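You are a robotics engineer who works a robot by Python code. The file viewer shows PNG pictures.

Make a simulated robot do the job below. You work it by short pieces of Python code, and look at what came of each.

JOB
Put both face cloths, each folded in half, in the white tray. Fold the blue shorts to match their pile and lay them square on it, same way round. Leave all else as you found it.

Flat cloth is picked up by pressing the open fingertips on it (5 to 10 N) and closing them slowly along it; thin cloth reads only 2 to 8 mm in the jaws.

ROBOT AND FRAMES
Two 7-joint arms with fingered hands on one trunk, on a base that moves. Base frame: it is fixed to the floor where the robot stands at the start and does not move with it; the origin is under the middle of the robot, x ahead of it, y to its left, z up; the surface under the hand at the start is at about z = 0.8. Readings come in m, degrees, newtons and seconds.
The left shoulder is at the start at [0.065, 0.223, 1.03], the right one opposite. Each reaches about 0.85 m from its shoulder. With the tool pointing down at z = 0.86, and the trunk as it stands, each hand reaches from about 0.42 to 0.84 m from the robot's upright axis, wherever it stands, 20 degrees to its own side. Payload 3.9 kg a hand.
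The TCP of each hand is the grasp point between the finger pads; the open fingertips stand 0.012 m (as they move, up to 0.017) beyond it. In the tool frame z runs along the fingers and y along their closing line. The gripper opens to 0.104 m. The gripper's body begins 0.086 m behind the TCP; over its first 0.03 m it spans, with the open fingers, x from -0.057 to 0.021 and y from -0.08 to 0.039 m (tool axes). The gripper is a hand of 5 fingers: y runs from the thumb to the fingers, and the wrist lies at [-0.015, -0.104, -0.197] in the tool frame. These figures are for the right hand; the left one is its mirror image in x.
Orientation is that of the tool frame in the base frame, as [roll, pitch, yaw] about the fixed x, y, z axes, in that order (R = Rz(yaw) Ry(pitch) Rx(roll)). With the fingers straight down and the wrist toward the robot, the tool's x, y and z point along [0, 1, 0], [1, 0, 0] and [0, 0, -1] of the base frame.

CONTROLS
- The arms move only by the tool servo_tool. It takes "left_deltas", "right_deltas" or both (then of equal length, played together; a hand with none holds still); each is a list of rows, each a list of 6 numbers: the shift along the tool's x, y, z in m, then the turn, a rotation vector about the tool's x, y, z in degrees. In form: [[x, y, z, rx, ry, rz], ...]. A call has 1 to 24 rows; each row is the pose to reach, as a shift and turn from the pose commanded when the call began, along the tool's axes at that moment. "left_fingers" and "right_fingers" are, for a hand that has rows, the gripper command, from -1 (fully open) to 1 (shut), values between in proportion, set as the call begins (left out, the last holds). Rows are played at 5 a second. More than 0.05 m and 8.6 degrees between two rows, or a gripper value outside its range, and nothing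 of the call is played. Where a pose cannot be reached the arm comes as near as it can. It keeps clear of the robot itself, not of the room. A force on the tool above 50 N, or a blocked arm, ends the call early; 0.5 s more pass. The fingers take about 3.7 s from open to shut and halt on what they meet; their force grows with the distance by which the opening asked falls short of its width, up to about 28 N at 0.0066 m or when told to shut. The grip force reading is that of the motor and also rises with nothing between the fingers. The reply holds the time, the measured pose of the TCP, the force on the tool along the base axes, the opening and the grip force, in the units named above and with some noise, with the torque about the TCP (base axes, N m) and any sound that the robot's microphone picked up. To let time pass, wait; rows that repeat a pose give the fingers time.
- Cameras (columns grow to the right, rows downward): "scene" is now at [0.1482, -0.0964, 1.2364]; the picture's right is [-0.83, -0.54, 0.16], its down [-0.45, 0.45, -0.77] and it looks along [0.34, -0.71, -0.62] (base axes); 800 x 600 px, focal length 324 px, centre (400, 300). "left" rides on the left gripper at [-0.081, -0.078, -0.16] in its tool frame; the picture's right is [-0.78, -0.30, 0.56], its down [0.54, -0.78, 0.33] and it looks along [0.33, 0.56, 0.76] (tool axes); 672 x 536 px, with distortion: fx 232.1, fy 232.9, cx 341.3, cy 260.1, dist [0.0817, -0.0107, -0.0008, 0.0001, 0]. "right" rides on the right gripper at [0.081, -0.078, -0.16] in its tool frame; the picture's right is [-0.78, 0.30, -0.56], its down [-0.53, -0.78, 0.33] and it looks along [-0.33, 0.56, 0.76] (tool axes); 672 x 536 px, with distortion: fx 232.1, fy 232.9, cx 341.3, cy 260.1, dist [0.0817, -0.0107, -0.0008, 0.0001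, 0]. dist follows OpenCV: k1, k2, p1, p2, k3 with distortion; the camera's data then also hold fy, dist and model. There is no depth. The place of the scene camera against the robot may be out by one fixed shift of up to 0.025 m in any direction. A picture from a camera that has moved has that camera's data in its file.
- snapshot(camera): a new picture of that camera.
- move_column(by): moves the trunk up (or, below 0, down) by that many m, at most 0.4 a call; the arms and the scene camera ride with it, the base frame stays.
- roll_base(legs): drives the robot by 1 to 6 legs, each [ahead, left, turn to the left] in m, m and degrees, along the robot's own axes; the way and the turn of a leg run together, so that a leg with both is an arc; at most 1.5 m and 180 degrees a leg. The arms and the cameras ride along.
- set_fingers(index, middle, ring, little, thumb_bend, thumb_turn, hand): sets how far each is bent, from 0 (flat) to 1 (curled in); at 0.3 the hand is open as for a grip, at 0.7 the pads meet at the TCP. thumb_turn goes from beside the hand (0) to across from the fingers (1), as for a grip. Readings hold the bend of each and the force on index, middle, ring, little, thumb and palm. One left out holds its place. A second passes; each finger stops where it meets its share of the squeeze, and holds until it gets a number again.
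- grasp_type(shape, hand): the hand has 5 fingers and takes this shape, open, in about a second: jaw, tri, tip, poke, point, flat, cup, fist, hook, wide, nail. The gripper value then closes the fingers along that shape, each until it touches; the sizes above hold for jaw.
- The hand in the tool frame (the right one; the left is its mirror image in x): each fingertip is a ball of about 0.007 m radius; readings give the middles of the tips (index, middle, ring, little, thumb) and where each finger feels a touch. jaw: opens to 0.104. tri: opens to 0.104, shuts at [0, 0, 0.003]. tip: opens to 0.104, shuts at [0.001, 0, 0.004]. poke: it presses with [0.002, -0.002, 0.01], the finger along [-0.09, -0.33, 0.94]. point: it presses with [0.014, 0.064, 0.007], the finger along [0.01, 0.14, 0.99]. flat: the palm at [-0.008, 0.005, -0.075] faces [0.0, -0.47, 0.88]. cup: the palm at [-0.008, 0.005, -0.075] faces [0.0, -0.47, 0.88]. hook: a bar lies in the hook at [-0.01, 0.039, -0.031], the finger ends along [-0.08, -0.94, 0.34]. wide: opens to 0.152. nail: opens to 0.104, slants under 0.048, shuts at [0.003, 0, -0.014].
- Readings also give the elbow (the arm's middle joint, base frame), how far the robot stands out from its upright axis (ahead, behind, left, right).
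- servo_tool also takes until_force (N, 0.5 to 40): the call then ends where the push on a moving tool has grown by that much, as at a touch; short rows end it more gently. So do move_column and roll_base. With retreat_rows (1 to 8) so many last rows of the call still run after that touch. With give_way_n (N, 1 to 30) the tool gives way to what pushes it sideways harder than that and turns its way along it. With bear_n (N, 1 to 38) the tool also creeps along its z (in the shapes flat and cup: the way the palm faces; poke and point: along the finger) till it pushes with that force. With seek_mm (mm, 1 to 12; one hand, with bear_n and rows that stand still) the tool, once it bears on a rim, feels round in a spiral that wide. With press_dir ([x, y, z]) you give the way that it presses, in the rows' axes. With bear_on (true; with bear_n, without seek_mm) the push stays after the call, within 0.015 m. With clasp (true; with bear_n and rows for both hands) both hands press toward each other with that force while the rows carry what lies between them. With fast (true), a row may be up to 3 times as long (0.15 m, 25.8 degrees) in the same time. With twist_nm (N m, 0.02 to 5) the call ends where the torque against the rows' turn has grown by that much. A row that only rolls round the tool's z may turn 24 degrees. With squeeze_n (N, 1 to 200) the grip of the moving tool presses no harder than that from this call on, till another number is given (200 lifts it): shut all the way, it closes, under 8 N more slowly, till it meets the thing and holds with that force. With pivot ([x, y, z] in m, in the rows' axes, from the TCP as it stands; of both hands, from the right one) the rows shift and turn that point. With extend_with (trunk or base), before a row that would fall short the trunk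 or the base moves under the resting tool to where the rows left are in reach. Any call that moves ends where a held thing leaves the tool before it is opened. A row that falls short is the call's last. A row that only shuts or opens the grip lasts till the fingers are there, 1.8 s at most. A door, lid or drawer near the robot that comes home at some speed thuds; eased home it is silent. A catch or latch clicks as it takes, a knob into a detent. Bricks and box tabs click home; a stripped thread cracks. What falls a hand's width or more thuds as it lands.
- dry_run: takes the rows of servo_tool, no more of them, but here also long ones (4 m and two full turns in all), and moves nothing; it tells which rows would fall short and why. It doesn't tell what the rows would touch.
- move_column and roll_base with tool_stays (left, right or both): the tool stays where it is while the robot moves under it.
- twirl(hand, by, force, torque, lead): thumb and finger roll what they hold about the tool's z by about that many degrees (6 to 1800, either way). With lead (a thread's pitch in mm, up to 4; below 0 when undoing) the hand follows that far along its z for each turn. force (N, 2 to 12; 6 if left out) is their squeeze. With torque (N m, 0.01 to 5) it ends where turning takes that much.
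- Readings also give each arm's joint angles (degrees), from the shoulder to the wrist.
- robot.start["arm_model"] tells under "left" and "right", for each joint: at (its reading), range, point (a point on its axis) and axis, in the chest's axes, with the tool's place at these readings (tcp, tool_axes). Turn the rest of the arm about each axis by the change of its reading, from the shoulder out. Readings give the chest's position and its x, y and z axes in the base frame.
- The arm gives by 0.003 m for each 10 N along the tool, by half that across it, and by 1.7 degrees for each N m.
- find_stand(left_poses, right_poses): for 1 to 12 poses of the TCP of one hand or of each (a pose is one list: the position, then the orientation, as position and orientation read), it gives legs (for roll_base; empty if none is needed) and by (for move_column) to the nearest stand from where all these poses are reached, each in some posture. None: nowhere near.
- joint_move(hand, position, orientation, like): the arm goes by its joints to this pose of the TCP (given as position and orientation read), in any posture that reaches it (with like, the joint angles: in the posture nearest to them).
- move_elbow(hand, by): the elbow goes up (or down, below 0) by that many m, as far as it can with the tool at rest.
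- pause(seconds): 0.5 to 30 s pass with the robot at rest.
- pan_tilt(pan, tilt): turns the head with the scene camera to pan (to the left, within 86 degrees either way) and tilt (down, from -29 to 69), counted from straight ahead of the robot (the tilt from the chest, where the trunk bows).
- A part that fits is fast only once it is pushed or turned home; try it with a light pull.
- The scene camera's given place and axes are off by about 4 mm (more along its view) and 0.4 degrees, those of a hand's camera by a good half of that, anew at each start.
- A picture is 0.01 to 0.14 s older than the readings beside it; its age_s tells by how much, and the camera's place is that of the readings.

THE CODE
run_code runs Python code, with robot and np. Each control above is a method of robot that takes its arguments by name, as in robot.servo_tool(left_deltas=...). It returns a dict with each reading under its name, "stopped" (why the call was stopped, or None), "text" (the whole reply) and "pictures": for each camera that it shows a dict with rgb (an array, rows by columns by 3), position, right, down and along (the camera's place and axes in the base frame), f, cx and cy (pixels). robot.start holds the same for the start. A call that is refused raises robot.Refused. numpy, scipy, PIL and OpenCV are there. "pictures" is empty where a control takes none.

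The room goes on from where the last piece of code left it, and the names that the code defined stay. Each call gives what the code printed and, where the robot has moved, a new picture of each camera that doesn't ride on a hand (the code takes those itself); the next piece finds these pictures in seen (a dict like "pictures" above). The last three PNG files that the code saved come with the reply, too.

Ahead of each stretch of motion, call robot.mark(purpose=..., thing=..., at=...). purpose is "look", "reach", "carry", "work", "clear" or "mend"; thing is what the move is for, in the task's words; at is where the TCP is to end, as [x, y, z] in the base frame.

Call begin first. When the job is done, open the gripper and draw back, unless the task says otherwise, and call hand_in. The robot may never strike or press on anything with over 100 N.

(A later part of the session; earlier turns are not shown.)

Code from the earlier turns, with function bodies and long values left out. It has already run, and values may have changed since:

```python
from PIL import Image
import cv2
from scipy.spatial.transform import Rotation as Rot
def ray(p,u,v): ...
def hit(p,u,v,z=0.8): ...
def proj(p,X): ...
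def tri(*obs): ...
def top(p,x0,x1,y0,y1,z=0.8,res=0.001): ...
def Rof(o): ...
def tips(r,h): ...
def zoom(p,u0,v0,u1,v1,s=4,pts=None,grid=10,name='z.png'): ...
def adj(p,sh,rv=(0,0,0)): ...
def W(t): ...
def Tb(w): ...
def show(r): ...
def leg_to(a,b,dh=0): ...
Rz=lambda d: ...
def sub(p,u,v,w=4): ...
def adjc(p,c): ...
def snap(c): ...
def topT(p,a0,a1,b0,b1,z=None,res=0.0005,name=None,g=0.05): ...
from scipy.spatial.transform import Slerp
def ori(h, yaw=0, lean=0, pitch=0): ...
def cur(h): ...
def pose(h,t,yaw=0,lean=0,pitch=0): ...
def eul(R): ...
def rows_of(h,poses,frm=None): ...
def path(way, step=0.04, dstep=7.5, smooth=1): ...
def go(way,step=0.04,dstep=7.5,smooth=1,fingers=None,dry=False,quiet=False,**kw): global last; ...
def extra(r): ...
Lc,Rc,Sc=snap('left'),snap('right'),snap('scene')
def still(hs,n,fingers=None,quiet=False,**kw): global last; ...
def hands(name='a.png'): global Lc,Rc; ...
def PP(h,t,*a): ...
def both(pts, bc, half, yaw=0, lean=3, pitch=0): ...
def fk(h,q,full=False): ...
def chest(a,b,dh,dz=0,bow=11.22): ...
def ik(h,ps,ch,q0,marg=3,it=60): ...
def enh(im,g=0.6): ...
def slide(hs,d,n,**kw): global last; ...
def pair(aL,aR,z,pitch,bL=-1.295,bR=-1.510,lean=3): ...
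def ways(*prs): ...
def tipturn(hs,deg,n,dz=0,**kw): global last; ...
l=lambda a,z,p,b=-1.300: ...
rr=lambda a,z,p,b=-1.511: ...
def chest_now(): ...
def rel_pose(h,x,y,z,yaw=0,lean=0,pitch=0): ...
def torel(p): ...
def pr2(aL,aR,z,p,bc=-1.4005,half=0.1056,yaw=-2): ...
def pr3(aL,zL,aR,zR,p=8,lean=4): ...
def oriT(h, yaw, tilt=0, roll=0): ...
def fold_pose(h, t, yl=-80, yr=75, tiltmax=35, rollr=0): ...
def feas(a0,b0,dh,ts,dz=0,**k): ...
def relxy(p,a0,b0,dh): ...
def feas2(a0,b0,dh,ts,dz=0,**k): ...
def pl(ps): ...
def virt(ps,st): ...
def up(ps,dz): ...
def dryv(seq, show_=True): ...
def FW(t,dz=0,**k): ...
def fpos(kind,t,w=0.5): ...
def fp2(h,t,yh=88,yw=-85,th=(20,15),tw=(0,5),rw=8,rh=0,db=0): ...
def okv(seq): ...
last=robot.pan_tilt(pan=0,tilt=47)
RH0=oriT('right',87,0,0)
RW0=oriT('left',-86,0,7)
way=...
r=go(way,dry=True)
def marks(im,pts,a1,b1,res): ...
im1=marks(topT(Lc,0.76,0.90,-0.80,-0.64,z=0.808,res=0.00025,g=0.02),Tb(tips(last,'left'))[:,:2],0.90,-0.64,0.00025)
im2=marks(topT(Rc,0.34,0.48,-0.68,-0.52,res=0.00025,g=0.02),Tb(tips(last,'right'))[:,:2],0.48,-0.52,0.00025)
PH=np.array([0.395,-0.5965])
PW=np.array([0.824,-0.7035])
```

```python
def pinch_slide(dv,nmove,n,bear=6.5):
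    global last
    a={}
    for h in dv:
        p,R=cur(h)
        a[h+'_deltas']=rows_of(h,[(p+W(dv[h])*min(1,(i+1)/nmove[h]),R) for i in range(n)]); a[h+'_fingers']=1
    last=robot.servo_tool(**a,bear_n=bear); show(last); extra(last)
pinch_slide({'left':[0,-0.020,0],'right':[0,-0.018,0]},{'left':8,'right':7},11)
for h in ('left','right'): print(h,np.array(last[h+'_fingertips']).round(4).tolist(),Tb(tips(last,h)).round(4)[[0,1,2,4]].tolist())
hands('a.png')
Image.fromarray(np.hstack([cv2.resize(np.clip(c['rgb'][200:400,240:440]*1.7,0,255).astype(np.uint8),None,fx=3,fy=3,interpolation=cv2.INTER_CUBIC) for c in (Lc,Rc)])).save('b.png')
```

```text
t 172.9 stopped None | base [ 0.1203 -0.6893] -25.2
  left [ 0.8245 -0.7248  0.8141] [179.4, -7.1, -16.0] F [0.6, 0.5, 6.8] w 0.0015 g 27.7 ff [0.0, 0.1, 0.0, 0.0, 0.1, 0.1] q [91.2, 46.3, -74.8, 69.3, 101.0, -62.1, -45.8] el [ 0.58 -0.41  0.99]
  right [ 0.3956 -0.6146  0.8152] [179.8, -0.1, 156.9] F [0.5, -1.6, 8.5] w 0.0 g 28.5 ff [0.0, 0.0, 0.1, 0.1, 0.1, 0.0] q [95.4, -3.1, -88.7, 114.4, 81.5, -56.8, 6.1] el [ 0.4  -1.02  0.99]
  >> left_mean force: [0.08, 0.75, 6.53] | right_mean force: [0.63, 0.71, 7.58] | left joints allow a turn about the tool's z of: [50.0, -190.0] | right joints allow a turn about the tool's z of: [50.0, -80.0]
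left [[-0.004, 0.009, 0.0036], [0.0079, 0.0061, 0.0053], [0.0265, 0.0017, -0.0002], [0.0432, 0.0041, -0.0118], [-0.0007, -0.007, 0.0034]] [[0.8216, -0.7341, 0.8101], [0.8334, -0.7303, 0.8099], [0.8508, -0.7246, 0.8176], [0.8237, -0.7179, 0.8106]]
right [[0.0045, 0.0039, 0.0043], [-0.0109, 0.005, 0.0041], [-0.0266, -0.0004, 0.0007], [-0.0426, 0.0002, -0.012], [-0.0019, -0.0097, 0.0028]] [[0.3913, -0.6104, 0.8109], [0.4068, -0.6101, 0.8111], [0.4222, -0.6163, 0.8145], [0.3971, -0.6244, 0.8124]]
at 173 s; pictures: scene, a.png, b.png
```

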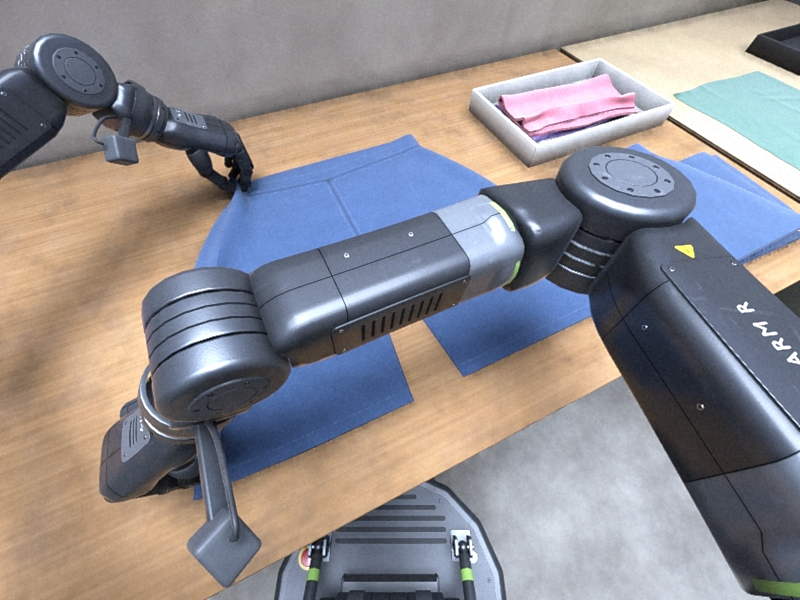

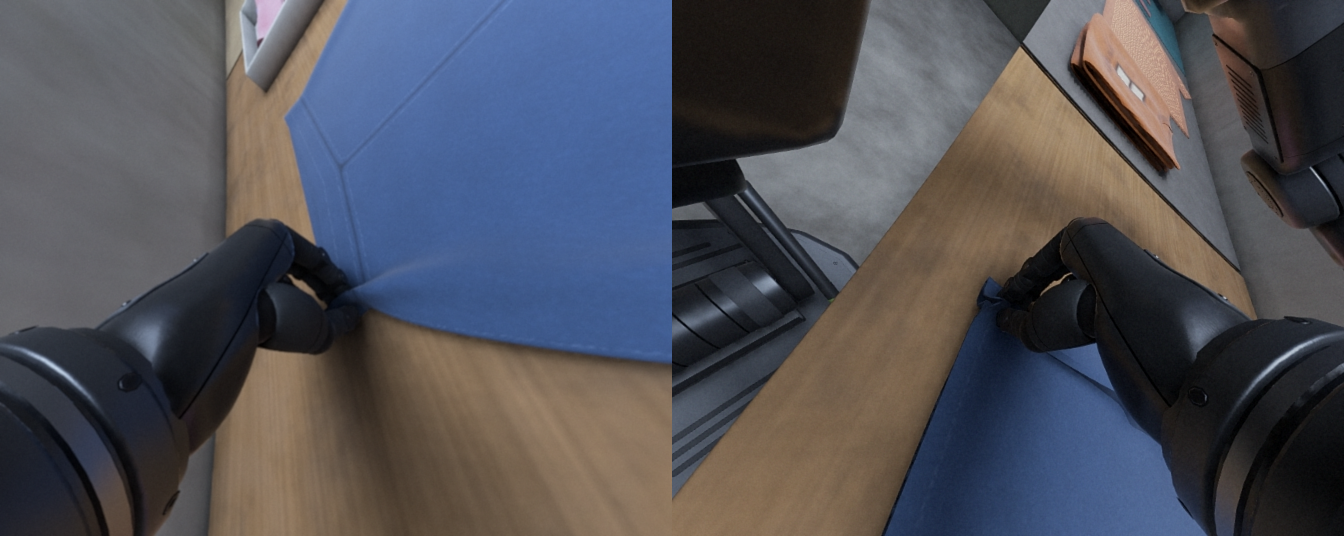

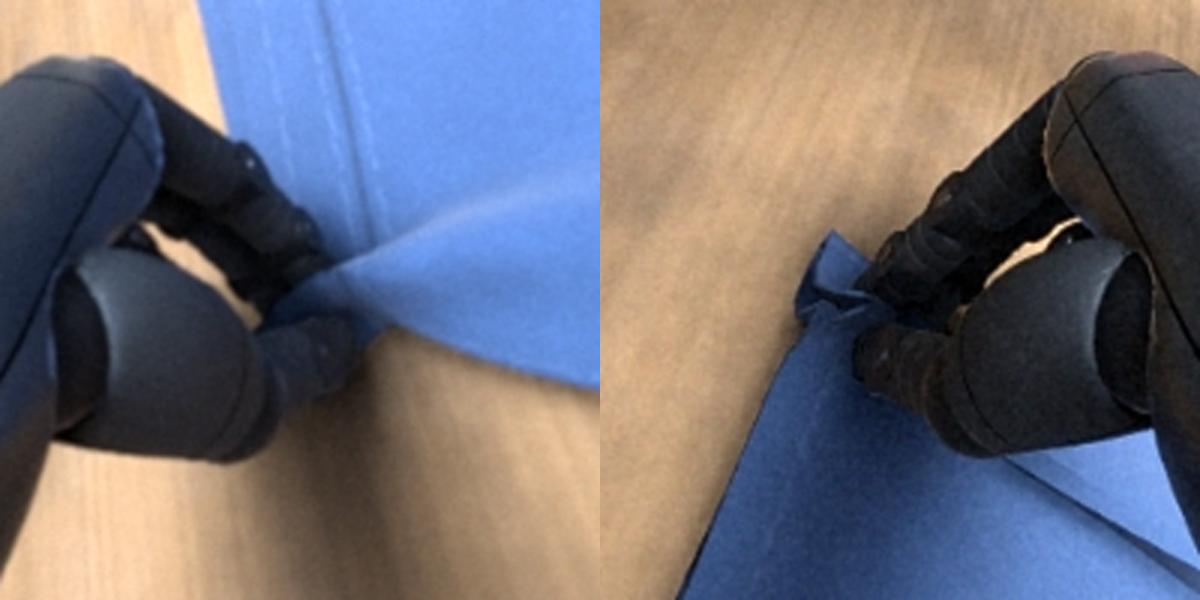

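```python
FP={'right':dict(a=0.3956,da=-0.007,r=0.2604,bf=-0.875,hz=0.253),'left':dict(a=0.8245,da=-0.004,r=0.157,bf=-0.882,hz=0.155)}
def fq(h,t,w=0.5,db=0,dz=0):
    f=FP[h]; r=f['r']
    if t<=1: x,z=r*(1-t),f['hz']*t+0.012*np.sin(np.pi*t)**0.7*(1-t)
    else:
        ph=np.radians(90*(2-t)); k=(w+(1-w)/(np.cos(ph)+np.sin(ph))); x,z=-r*k*np.cos(ph),f['hz']*k*np.sin(ph)
    p=W([f['a']+f['da']*t/2,f['bf']+x+db,0.8148+z+0.003*t+dz])
    if h=='right': R=oriT(h,87+3*t/2,np.interp(t,[0,1,1.6,2],[0,20,28,18]),0)
    else: R=oriT(h,-86-2*t/2,np.interp(t,[0,1,1.6,2],[0,3,14,10]),7)
    return p,R
way={h:[fq(h,t) for t in (0.1,0.25,0.5,0.75,1.0)] for h in FP}
r=go(way,dry=True)
if r['text'].startswith('every row'):
    robot.mark(purpose='work',thing='blue shorts',at=fq('right',1)[0].round(3).tolist())
    go(way,step=0.02)
    hands('a.png')
```

```text
10 rows: every row is in reach
left fingertips at the last pose, as now bent (base frame): [[0.462, -1.119, 0.965], [0.474, -1.12, 0.964], [0.493, -1.121, 0.972], [0.506, -1.128, 0.985], [0.469, -1.105, 0.966]]
right fingertips at the last pose, as now bent (base frame): [[0.061, -0.948, 1.065], [0.077, -0.953, 1.065], [0.09, -0.965, 1.067], [0.104, -0.974, 1.08], [0.063, -0.963, 1.062]]
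t 178.1 stopped None | base [ 0.1204 -0.6893] -25.2
  left [ 0.8231 -0.8814  0.9681] [-177.3, -7.1, -17.0] F [-1.0, 0.2, 0.1] w 0.0007 g 27.8 ff [0.0, 0.0, 0.0, 0.0, 0.0, 0.0] q [110.5, 14.6, -74.4, 35.6, 98.0, -77.1, -42.6] el [ 0.59 -0.59  1.08]
  right [ 0.3905 -0.874   1.068 ] [160.4, -0.8, 158.1] F [1.6, -0.2, -0.7] w 0.0 g 28.3 ff [0.0, 0.1, 0.0, 0.1, 0.0, 0.1] q [98.1, 39.3, -46.8, 112.1, 135.5, -79.7, -27.4] el [ 0.24 -1.21  1.03]
  >> left joints allow a turn about the tool's z of: [0.0, -130.0] | right joints allow a turn about the tool's z of: [230.0, -130.0]
at 178 s; pictures: scene, a.png
```

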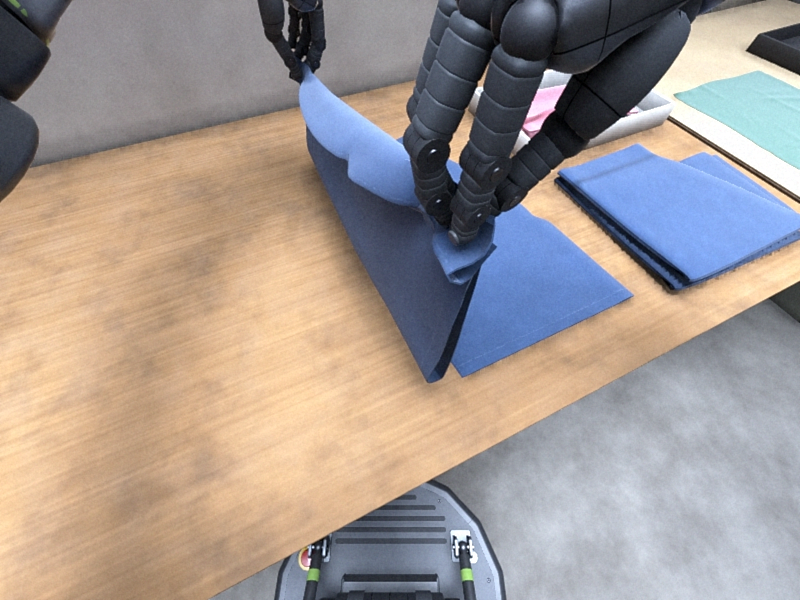

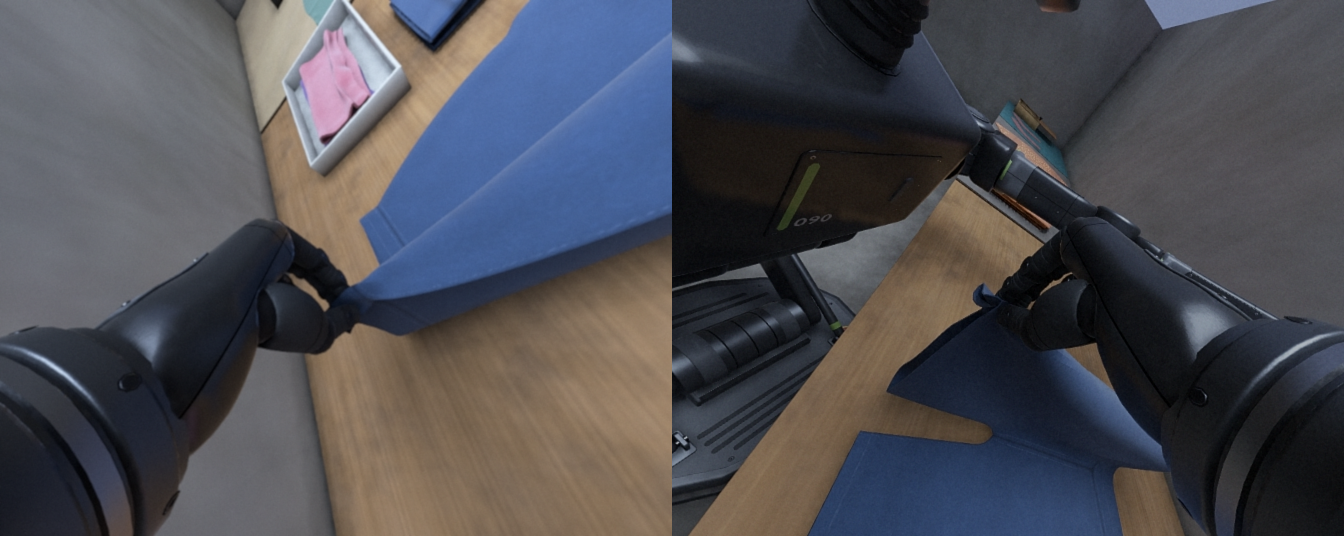

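```python
def FQ(t,**k): return {h:fq(h,t,**k) for h in FP}
now={h:cur(h) for h in FP}
for b2 in (-0.94,-0.97,-1.0):
    s2=(0.12,b2,-25.2)
    seq=[((0.12,b,-25.2),now) for b in np.linspace(-0.69,b2,5)[1:]]+[(s2,FQ(t)) for t in (1.2,1.4,1.6,1.8,2)]+[(s2,FQ(2,db=-0.08)),(s2,FQ(2,db=-0.09,dz=0.06))]
    r=dryv(seq,False); print(b2,r['text'].split('\n')[0])
```

```text
-0.94 every row is in reach
-0.97 every row is in reach
-1.0 every row is in reach
at 179 s; pictures: scene
```

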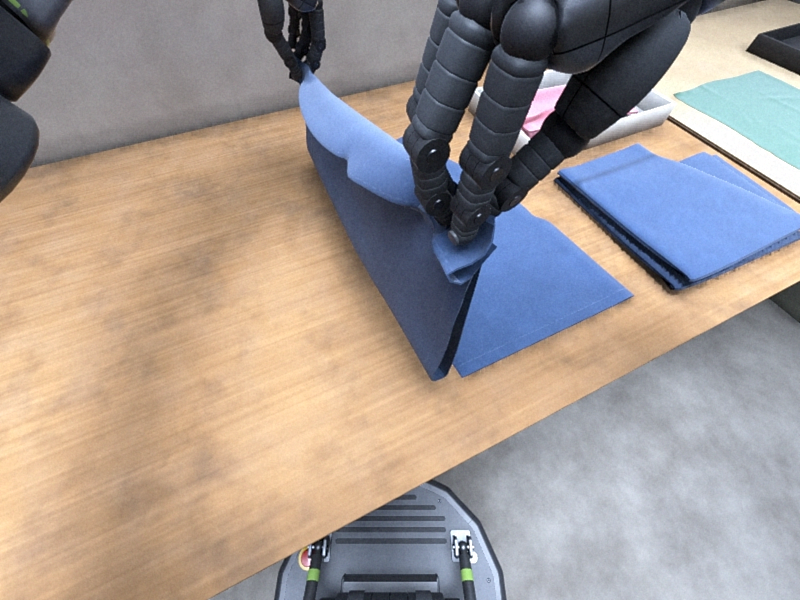

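```python
robot.mark(purpose='work',thing='blue shorts',at=cur('right')[0].round(3).tolist())
last=robot.roll_base(legs=[leg_to(0.12,-0.95,-25.2)],tool_stays='both'); show(last); extra(last)
S=snap('scene'); hands('a.png')
topT(S,0.28,0.95,-1.3,-0.75,res=0.001,name='b.png')
```

```text
t 184.4 stopped None | base [ 0.1185 -0.9541] -24.8
  left [ 0.8223 -0.8796  0.9682] [-177.4, -7.0, -16.9] F [-0.4, 0.2, 0.3] w 0.0007 g 28.2 ff [0.0, 0.0, 0.1, 0.0, 0.0, 0.0] q [107.6, 53.9, -71.4, 66.5, 105.2, -85.1, -48.6] el [ 0.57 -0.63  1.06]
  right [ 0.3908 -0.8733  1.0682] [160.4, -0.8, 158.3] F [1.2, -0.2, -0.6] w 0.0 g 28.0 ff [0.0, 0.1, 0.0, 0.0, 0.0, 0.0] q [114.8, 4.1, -64.3, 110.0, 113.8, -52.7, -0.3] el [ 0.37 -1.32  1.11]
at 185 s; pictures: scene, a.png, b.png
```

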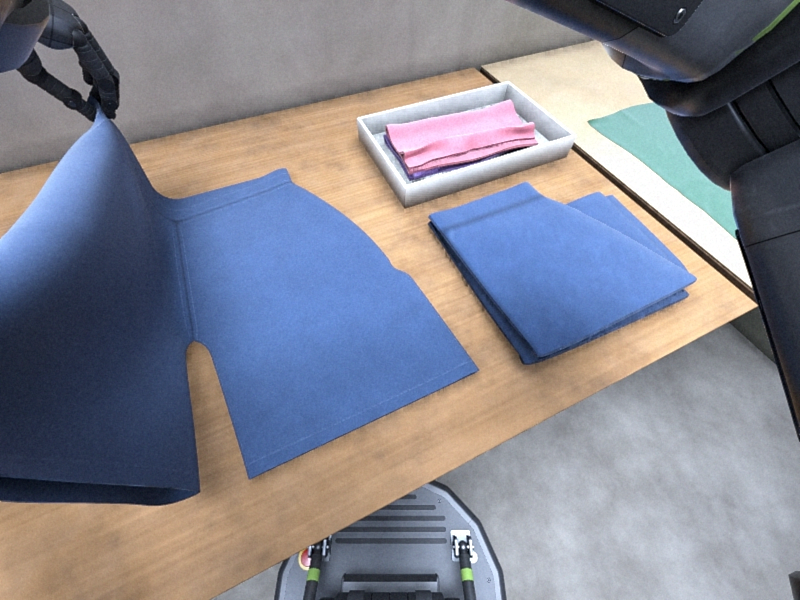

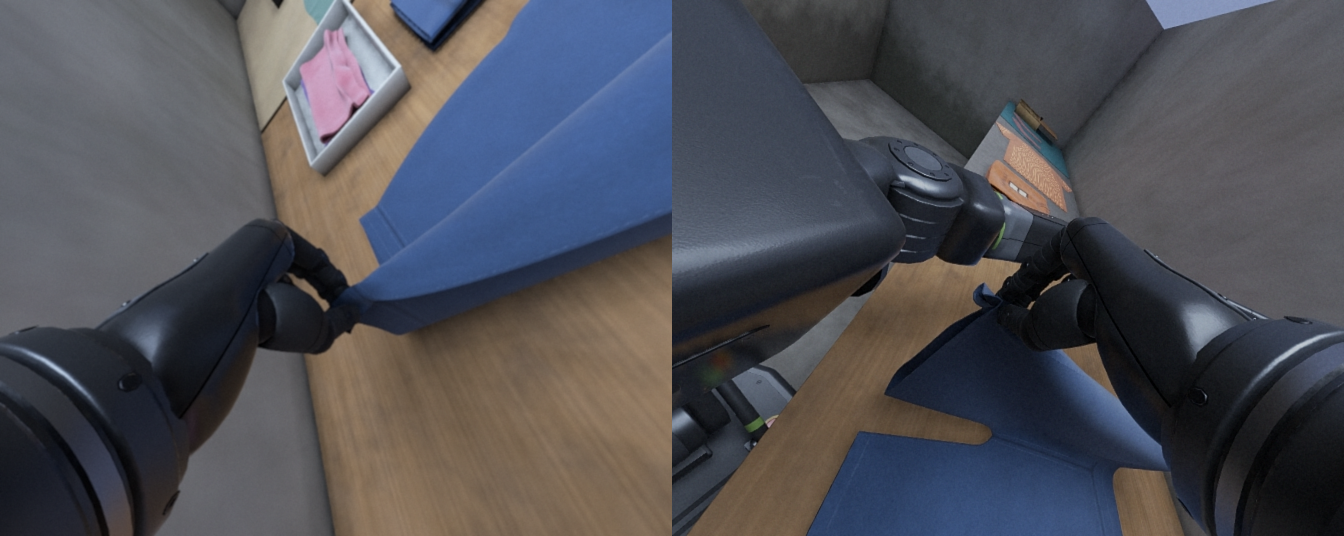

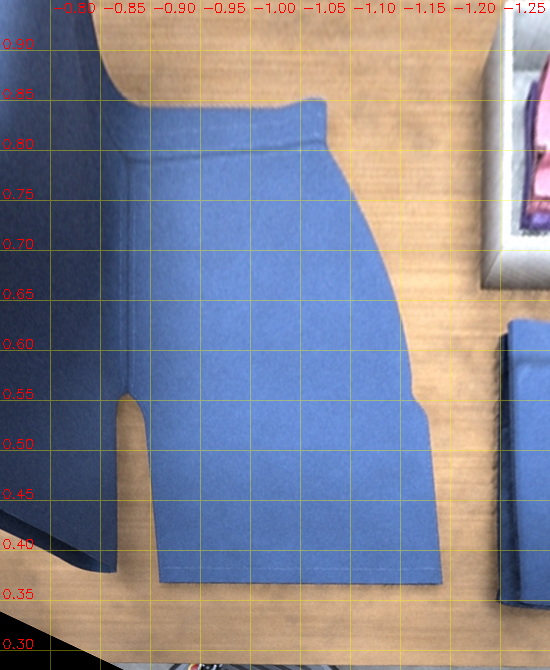

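```python
FP={'right':dict(a=0.3956,da=-0.005,r=0.257,bf=-0.875,hz=0.253),'left':dict(a=0.8245,da=-0.003,r=0.153,bf=-0.878,hz=0.152)}
way={h:[fq(h,t,w=0.35) for t in (1.1,1.2,1.35,1.5,1.65,1.8,1.9,2.0)] for h in FP}
for h in FP: print(h,[Tb(p).round(3).tolist() for p,_ in way[h]])
r=go(way,dry=True)
if r['text'].startswith('every row'):
    robot.mark(purpose='work',thing='blue shorts',at=way['right'][-1][0].round(3).tolist())
    go(way,step=0.018)
    S=snap('scene'); hands('a.png')
    topT(S,0.28,0.95,-1.3,-0.75,z=0.806,res=0.001,name='b.png')
```

```text
right [[0.393, -0.912, 1.048], [0.393, -0.944, 1.027], [0.392, -0.985, 0.996], [0.392, -1.022, 0.964], [0.391, -1.055, 0.929], [0.391, -1.087, 0.888], [0.391, -1.108, 0.857], [0.391, -1.132, 0.821]]
left [[0.823, -0.9, 0.956], [0.823, -0.919, 0.944], [0.822, -0.944, 0.925], [0.822, -0.966, 0.906], [0.822, -0.985, 0.885], [0.822, -1.004, 0.861], [0.822, -1.017, 0.842], [0.822, -1.031, 0.821]]
10 rows: every row is in reach
left fingertips at the last pose, as now bent (base frame): [[0.409, -1.259, 0.816], [0.421, -1.26, 0.816], [0.44, -1.263, 0.824], [0.452, -1.271, 0.838], [0.416, -1.245, 0.819]]
right fingertips at the last pose, as now bent (base frame): [[-0.029, -1.192, 0.817], [-0.013, -1.197, 0.818], [0.001, -1.207, 0.819], [0.015, -1.216, 0.832], [-0.026, -1.205, 0.815]]
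t 190.1 stopped None | base [ 0.1186 -0.9539] -24.8
  left [ 0.821  -1.0307  0.8218] [-170.2, -7.3, -18.1] F [0.1, 0.7, 3.1] w 0.0007 g 28.1 ff [0.0, 0.0, 0.0, 0.1, 0.1, 0.0] q [96.4, 34.8, -78.5, 61.6, 93.6, -69.8, -40.3] el [ 0.6  -0.74  1.01]
  right [ 0.3904 -1.1311  0.8221] [161.7, 0.1, 159.7] F [2.7, 1.2, 4.3] w 0.0 g 27.9 ff [0.0, 0.0, 0.0, 0.1, 0.0, 0.0] q [71.2, 48.6, -64.4, 122.4, 116.2, -64.4, -52.6] el [ 0.17 -1.48  0.92]
  >> left joints allow a turn about the tool's z of: [30.0, -170.0] | right joints allow a turn about the tool's z of: [60.0, -160.0]
at 190 s; pictures: scene, a.png, b.png
```

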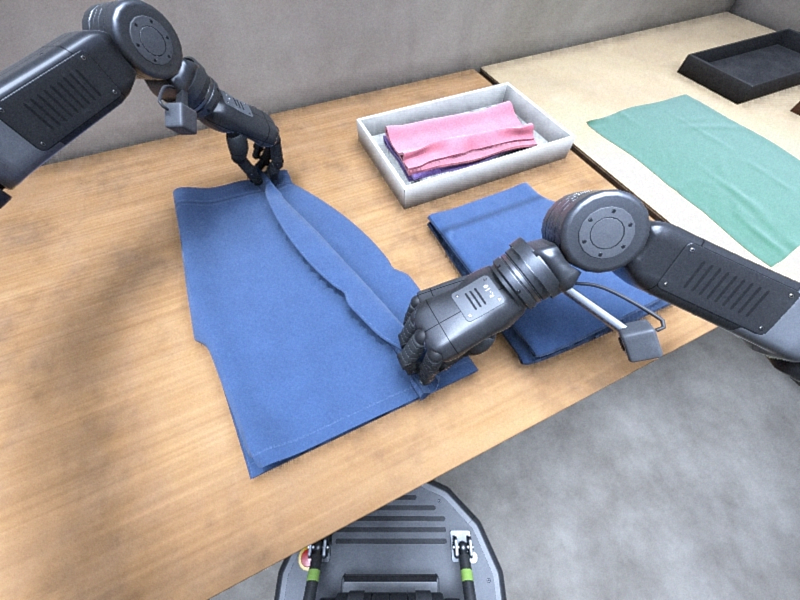

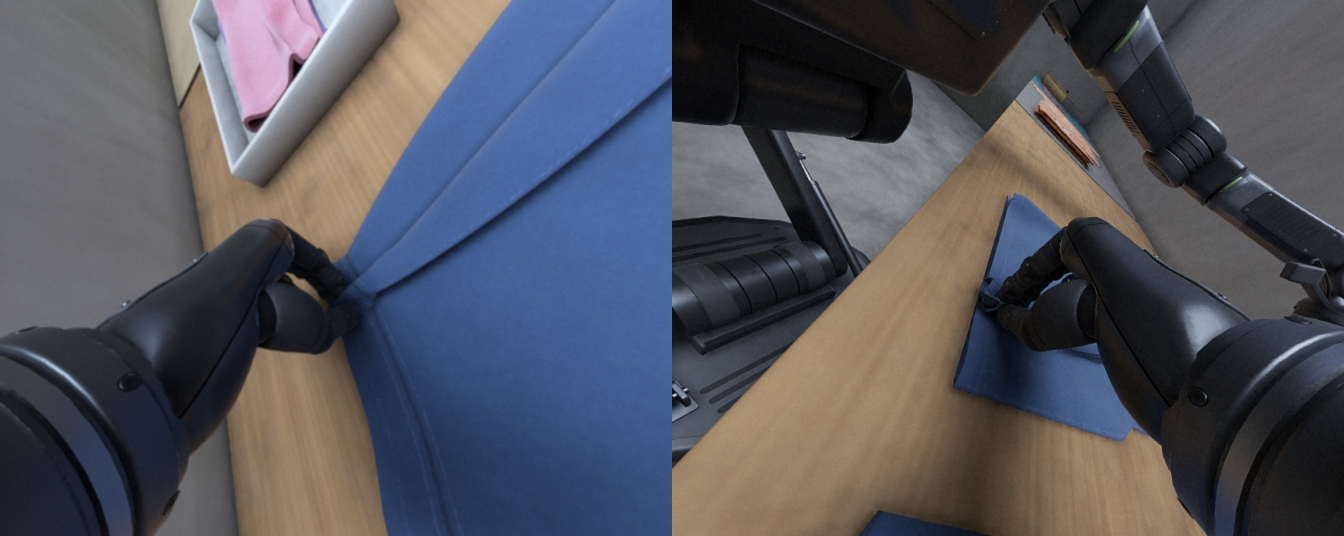

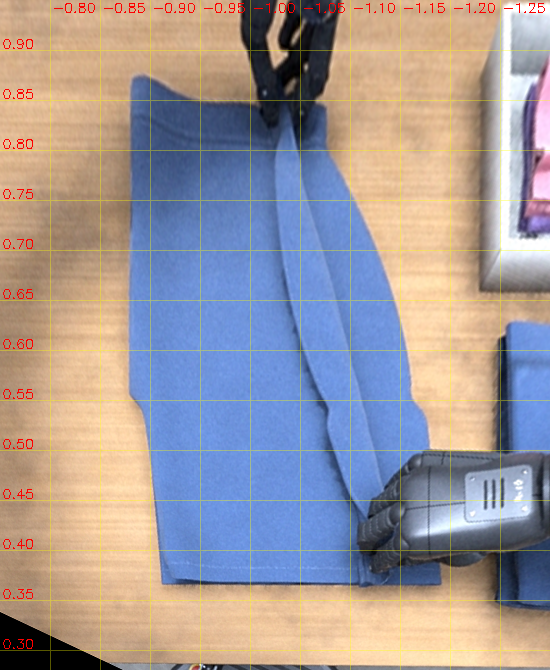

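```python
def rows_path(h,keys,n):
    # keys: list of (fraction,pose); dense rows
    ks=[(0,cur(h))]+keys; f=[k[0] for k in ks]; ts=np.arange(1,n+1)/n
    P=np.array([np.interp(ts,f,[k[1][0][i] for k in ks]) for i in range(3)]).T
    Rs=Slerp(f,Rot.from_matrix([k[1][1] for k in ks]))(ts).as_matrix()
    return rows_of(h,list(zip(P,Rs)))
n=9
L=rows_path('left',[(0.2,(W([0.821,-1.031,0.826]),oriT('left',-88,9,7))),(1,(W([0.821,-1.055,0.842]),oriT('left',-88,0,7)))],n)
R=rows_path('right',[(0.2,(W([0.3904,-1.132,0.826]),oriT('right',90,15,0))),(1,(W([0.3904,-1.166,0.8255]),oriT('right',90,-3,0)))],n)
r=robot.dry_run(left_deltas=L,right_deltas=R); print(r['text'].split('\n')[0])
if r['text'].startswith('every row'):
    robot.mark(purpose='work',thing='blue shorts',at=W([0.39,-1.166,0.8255]).round(3).tolist())
    last=robot.servo_tool(left_deltas=L,right_deltas=R,left_fingers=0.1,right_fingers=0.1); show(last); extra(last)
    for h in ('left','right'): print(h,Tb(tips(last,h)).round(4)[[0,1,2,4]].tolist())
    S=snap('scene'); hands('a.png')
    topT(S,0.28,0.95,-1.3,-0.75,z=0.806,res=0.001,name='b.png')
```

```text
every row is in reach
t 193.1 stopped None | base [ 0.1186 -0.9539] -24.8
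  left [ 0.8217 -1.0569  0.8412] [179.7, -6.9, -18.1] F [0.9, 0.0, 0.2] w 0.0466 g 0.0 ff [0.0, 0.1, 0.1, 0.1, 0.0, 0.0] q [94.3, 35.6, -73.2, 62.2, 98.0, -65.5, -43.3] el [ 0.6  -0.73  1.  ]
  right [ 0.3906 -1.1671  0.8239] [-177.0, 0.1, 160.1] F [0.3, 0.0, 0.2] w 0.0474 g 0.1 ff [0.1, 0.0, 0.1, 0.1, 0.0, 0.0] q [83.3, 45.3, -69.3, 125.2, 104.6, -76.3, -38.4] el [ 0.21 -1.48  0.96]
  >> left joints allow a turn about the tool's z of: [30.0, -170.0] | right joints allow a turn about the tool's z of: [50.0, -170.0]
left [[0.817, -1.0869, 0.8374], [0.8341, -1.0877, 0.8393], [0.8501, -1.0877, 0.8443], [0.8211, -1.0252, 0.838]]
right [[0.3847, -1.1369, 0.8184], [0.4014, -1.1368, 0.818], [0.4166, -1.1358, 0.8219], [0.391, -1.1985, 0.823]]
at 193 s; pictures: scene, a.png, b.png
```

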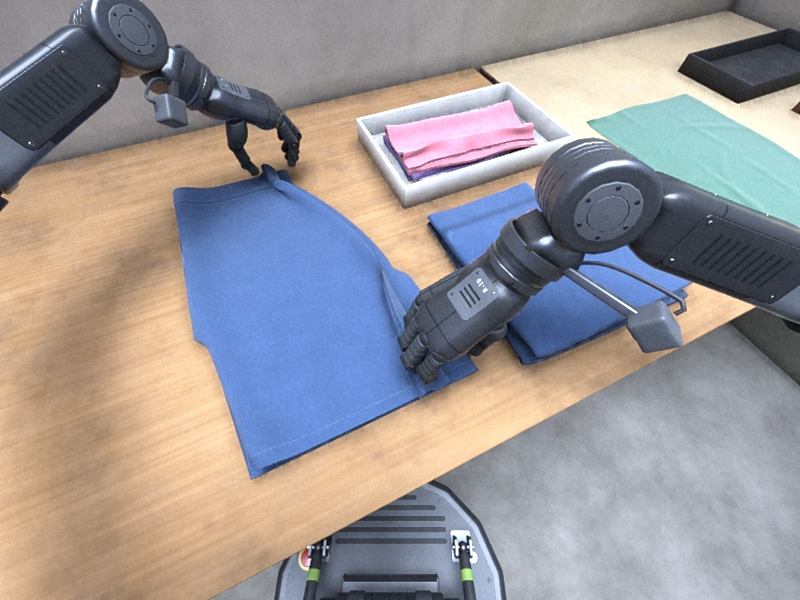

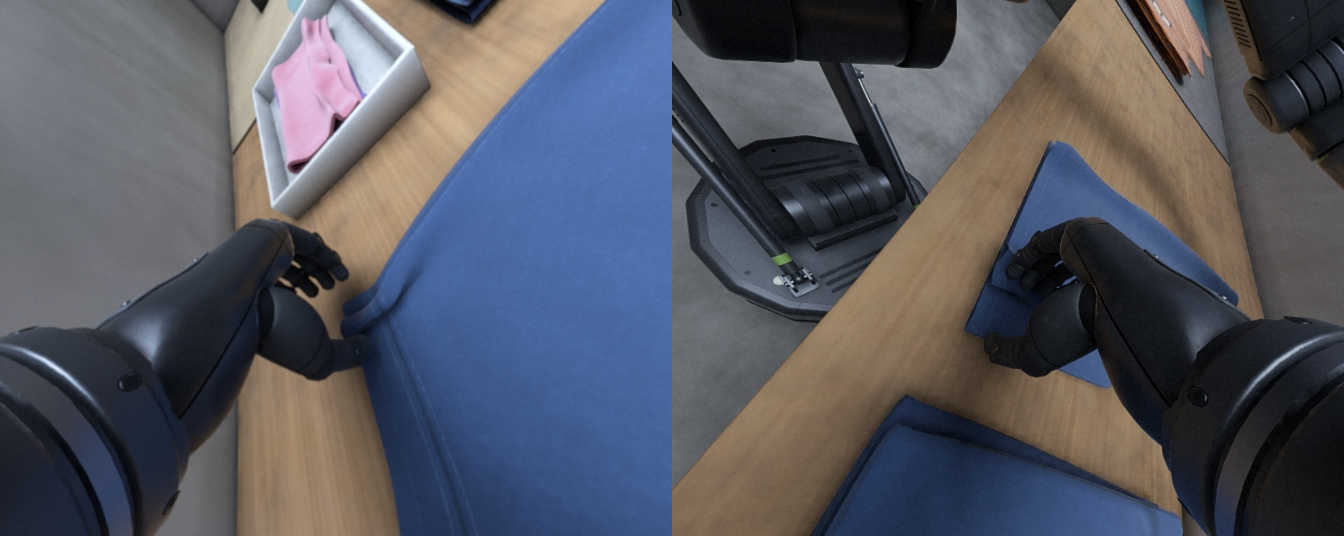

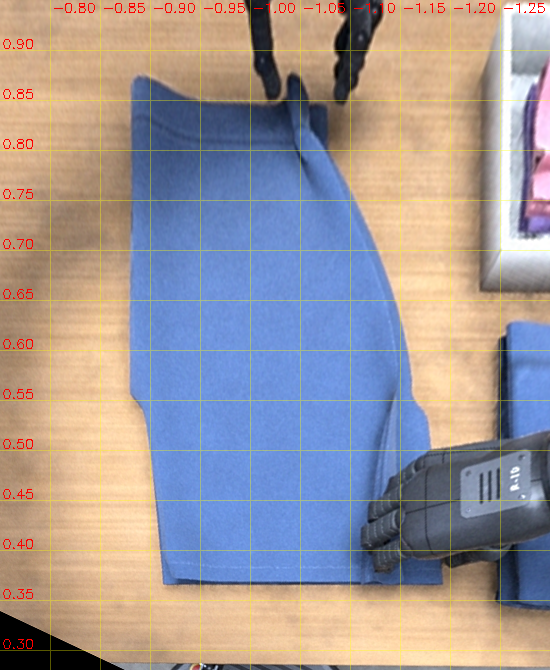

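```python
zoom(np.clip(Rc['rgb']*1.9,0,255).astype(np.uint8),270,200,420,380,6,name='a.png')
zoom(np.clip(Lc['rgb']*1.7,0,255).astype(np.uint8),300,230,450,380,6,name='b.png')
im=np.hstack([cv2.resize(np.clip(S['rgb'][140:220,220:320]*1.3,0,255).astype(np.uint8),None,fx=7,fy=7,interpolation=cv2.INTER_CUBIC),cv2.resize(np.clip(S['rgb'][335:415,385:485]*1.5,0,255).astype(np.uint8),None,fx=7,fy=7,interpolation=cv2.INTER_CUBIC)]); Image.fromarray(im).save('c.png')
```

```text
at 193 s; pictures: a.png, b.png, c.png
```

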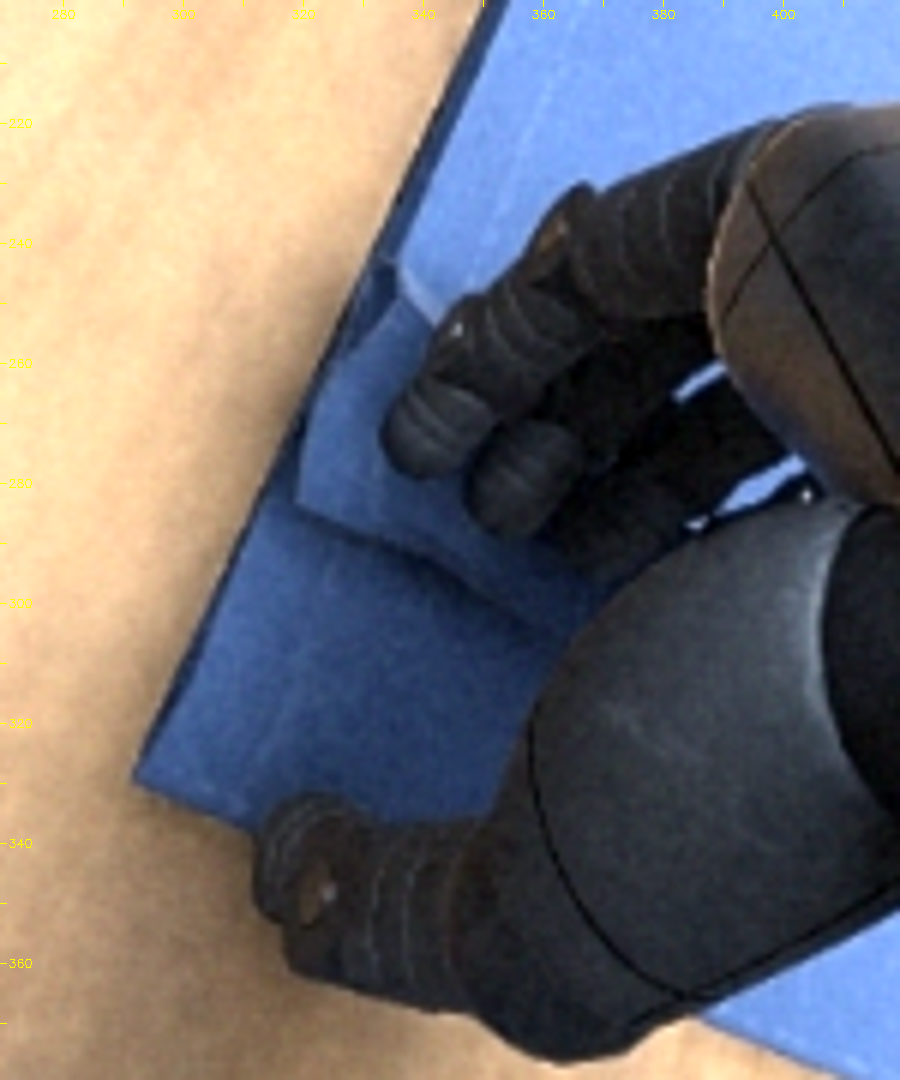

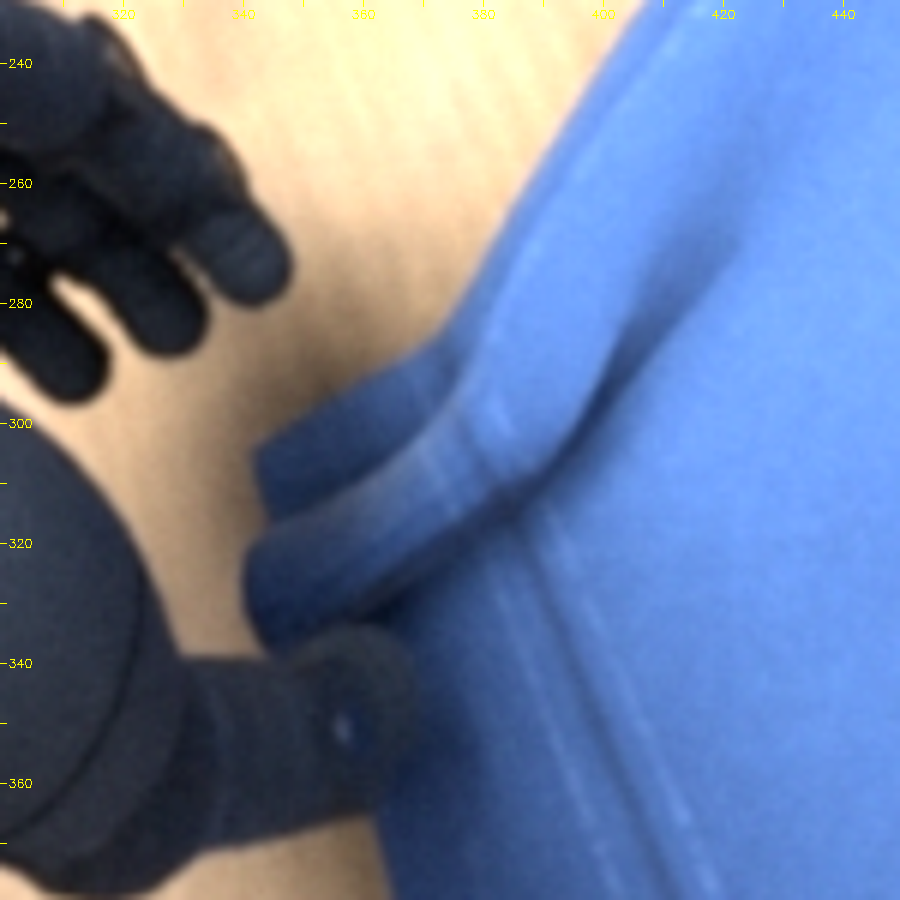

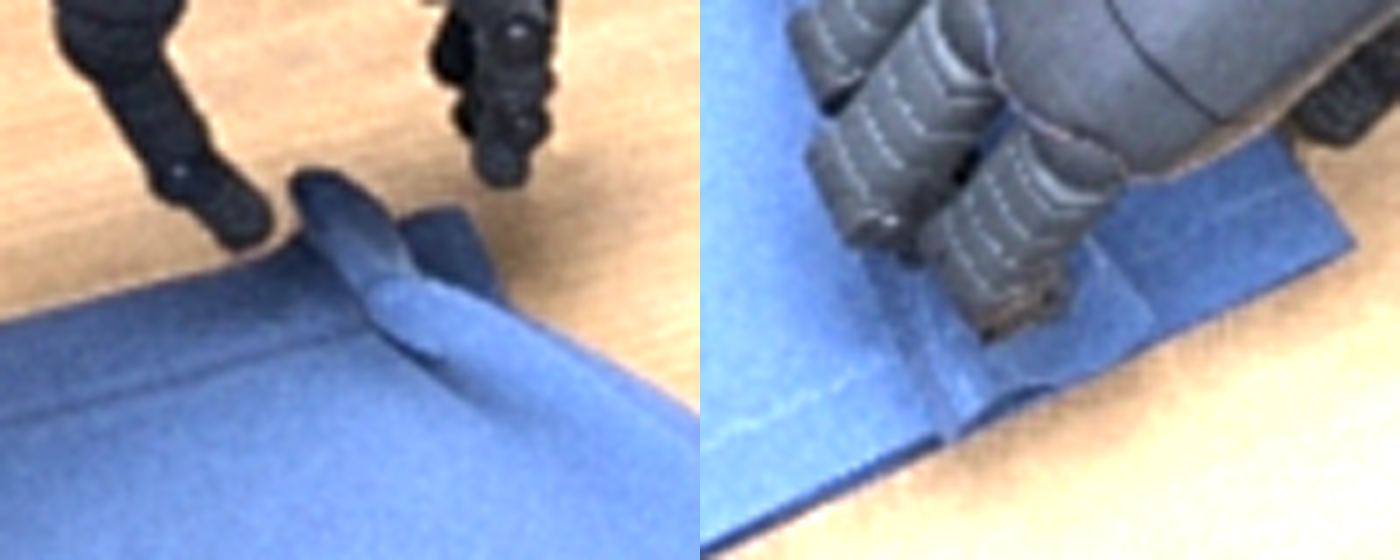

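```python
def at_tip(h,i,t,R): return W(t)-R@np.array(last[h+'_fingertips'][i]),R
RL=oriT('left',-88,-3,7); RR=oriT('right',90,-12,0)
n=16
L=rows_path('left',[(0.25,at_tip('left',4,[0.826,-1.020,0.8185],RL)),(0.62,at_tip('left',4,[0.826,-1.060,0.8215],RL)),(0.75,at_tip('left',4,[0.822,-1.068,0.84],RL)),(1,at_tip('left',4,[0.80,-1.06,0.89],RL))],n)
R=rows_path('right',[(0.12,at_tip('right',1,[0.4014,-1.141,0.8168],oriT('right',90,-6,0))),(0.62,at_tip('right',1,[0.4014,-1.174,0.8155],RR)),(0.75,at_tip('right',1,[0.403,-1.179,0.84],RR)),(1,at_tip('right',1,[0.42,-1.18,0.89],oriT('right',80,-4,0)))],n)
r=robot.dry_run(left_deltas=L,right_deltas=R); print(r['text'].split('\n')[0])
if r['text'].startswith('every row'):
    robot.mark(purpose='work',thing='blue shorts',at=W([0.41,-1.21,0.895]).round(3).tolist())
    last=robot.servo_tool(left_deltas=L,right_deltas=R); show(last); extra(last)
    S=snap('scene'); hands('a.png')
    topT(S,0.28,0.95,-1.3,-0.75,z=0.806,res=0.001,name='b.png')
```

```text
every row is in reach
t 197.0 stopped None | base [ 0.1186 -0.9539] -24.8
  left [ 0.8002 -1.0913  0.8942] [177.2, -7.1, -18.3] F [0.6, -0.1, 0.4] w 0.047 g 0.0 ff [0.1, 0.0, 0.0, 0.0, 0.0, 0.0] q [98.9, 33.9, -72.4, 65.8, 98.0, -66.7, -36.8] el [ 0.6  -0.75  1.02]
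  right [ 0.4041 -1.2084  0.8965] [-175.8, 0.7, 149.9] F [0.2, 0.1, -0.1] w 0.0474 g 0.0 ff [0.0, 0.0, 0.0, 0.1, 0.0, 0.1] q [92.3, 49.6, -63.6, 122.1, 112.1, -81.2, -31.4] el [ 0.19 -1.49  1.  ]
  >> left joints allow a turn about the tool's z of: [40.0, -170.0] | right joints allow a turn about the tool's z of: [60.0, -160.0]
at 197 s; pictures: scene, a.png, b.png
```

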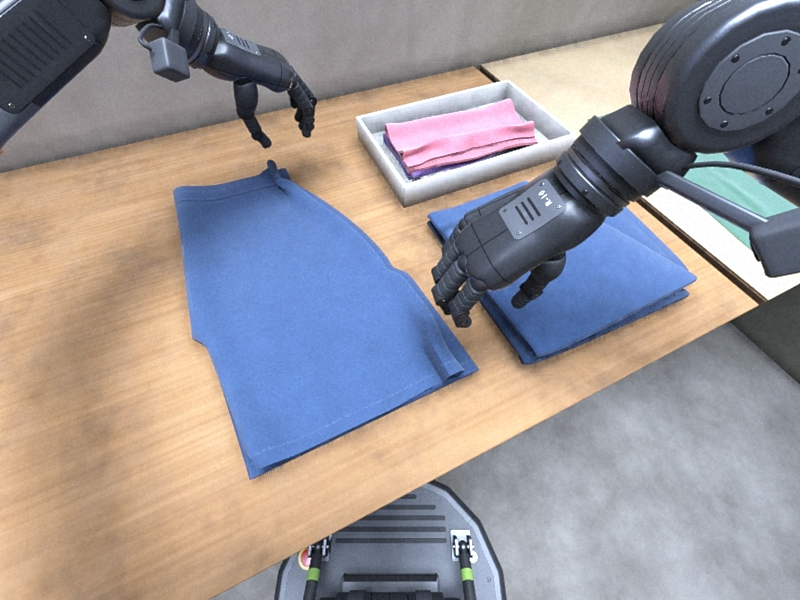

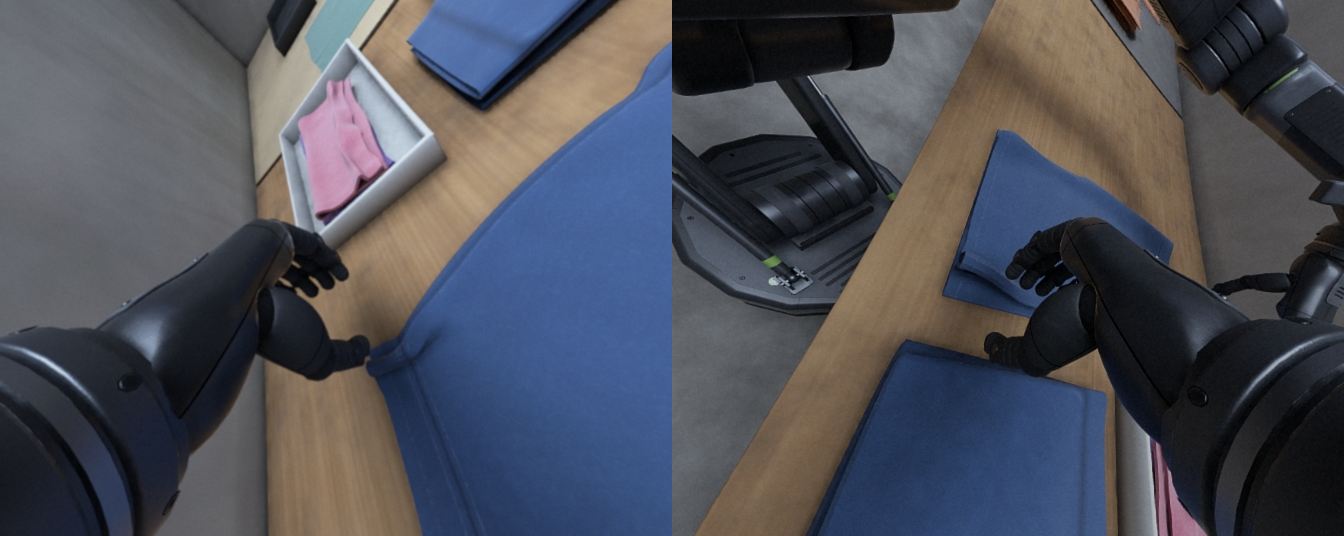

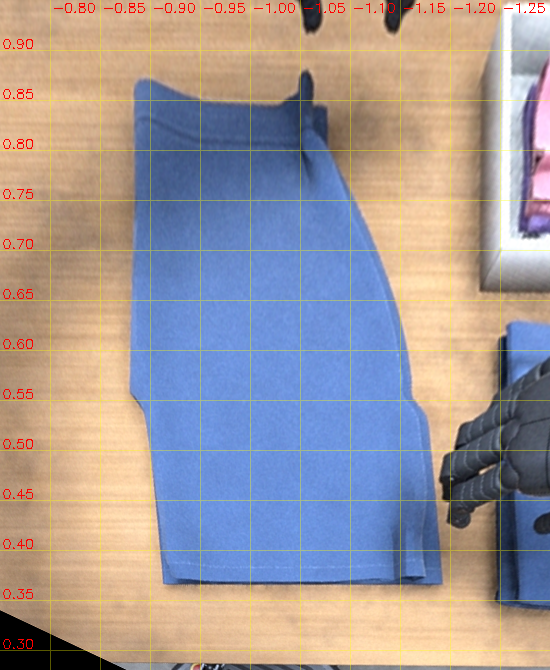

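```python
def big(rgb,u0,v0,w,h,s,g=1.5): return cv2.resize(np.clip(rgb[v0:v0+h,u0:u0+w]*g,0,255).astype(np.uint8),None,fx=s,fy=s,interpolation=cv2.INTER_CUBIC)
Image.fromarray(np.hstack([big(S['rgb'],230,145,90,80,7,1.4),big(S['rgb'],405,320,90,80,7)])).save('a.png')
Image.fromarray(np.hstack([big(Lc['rgb'],355,310,100,90,7,1.9),big(Rc['rgb'],260,225,100,90,7,2.0)])).save('b.png')
```

```text
at 197 s; pictures: a.png, b.png
```

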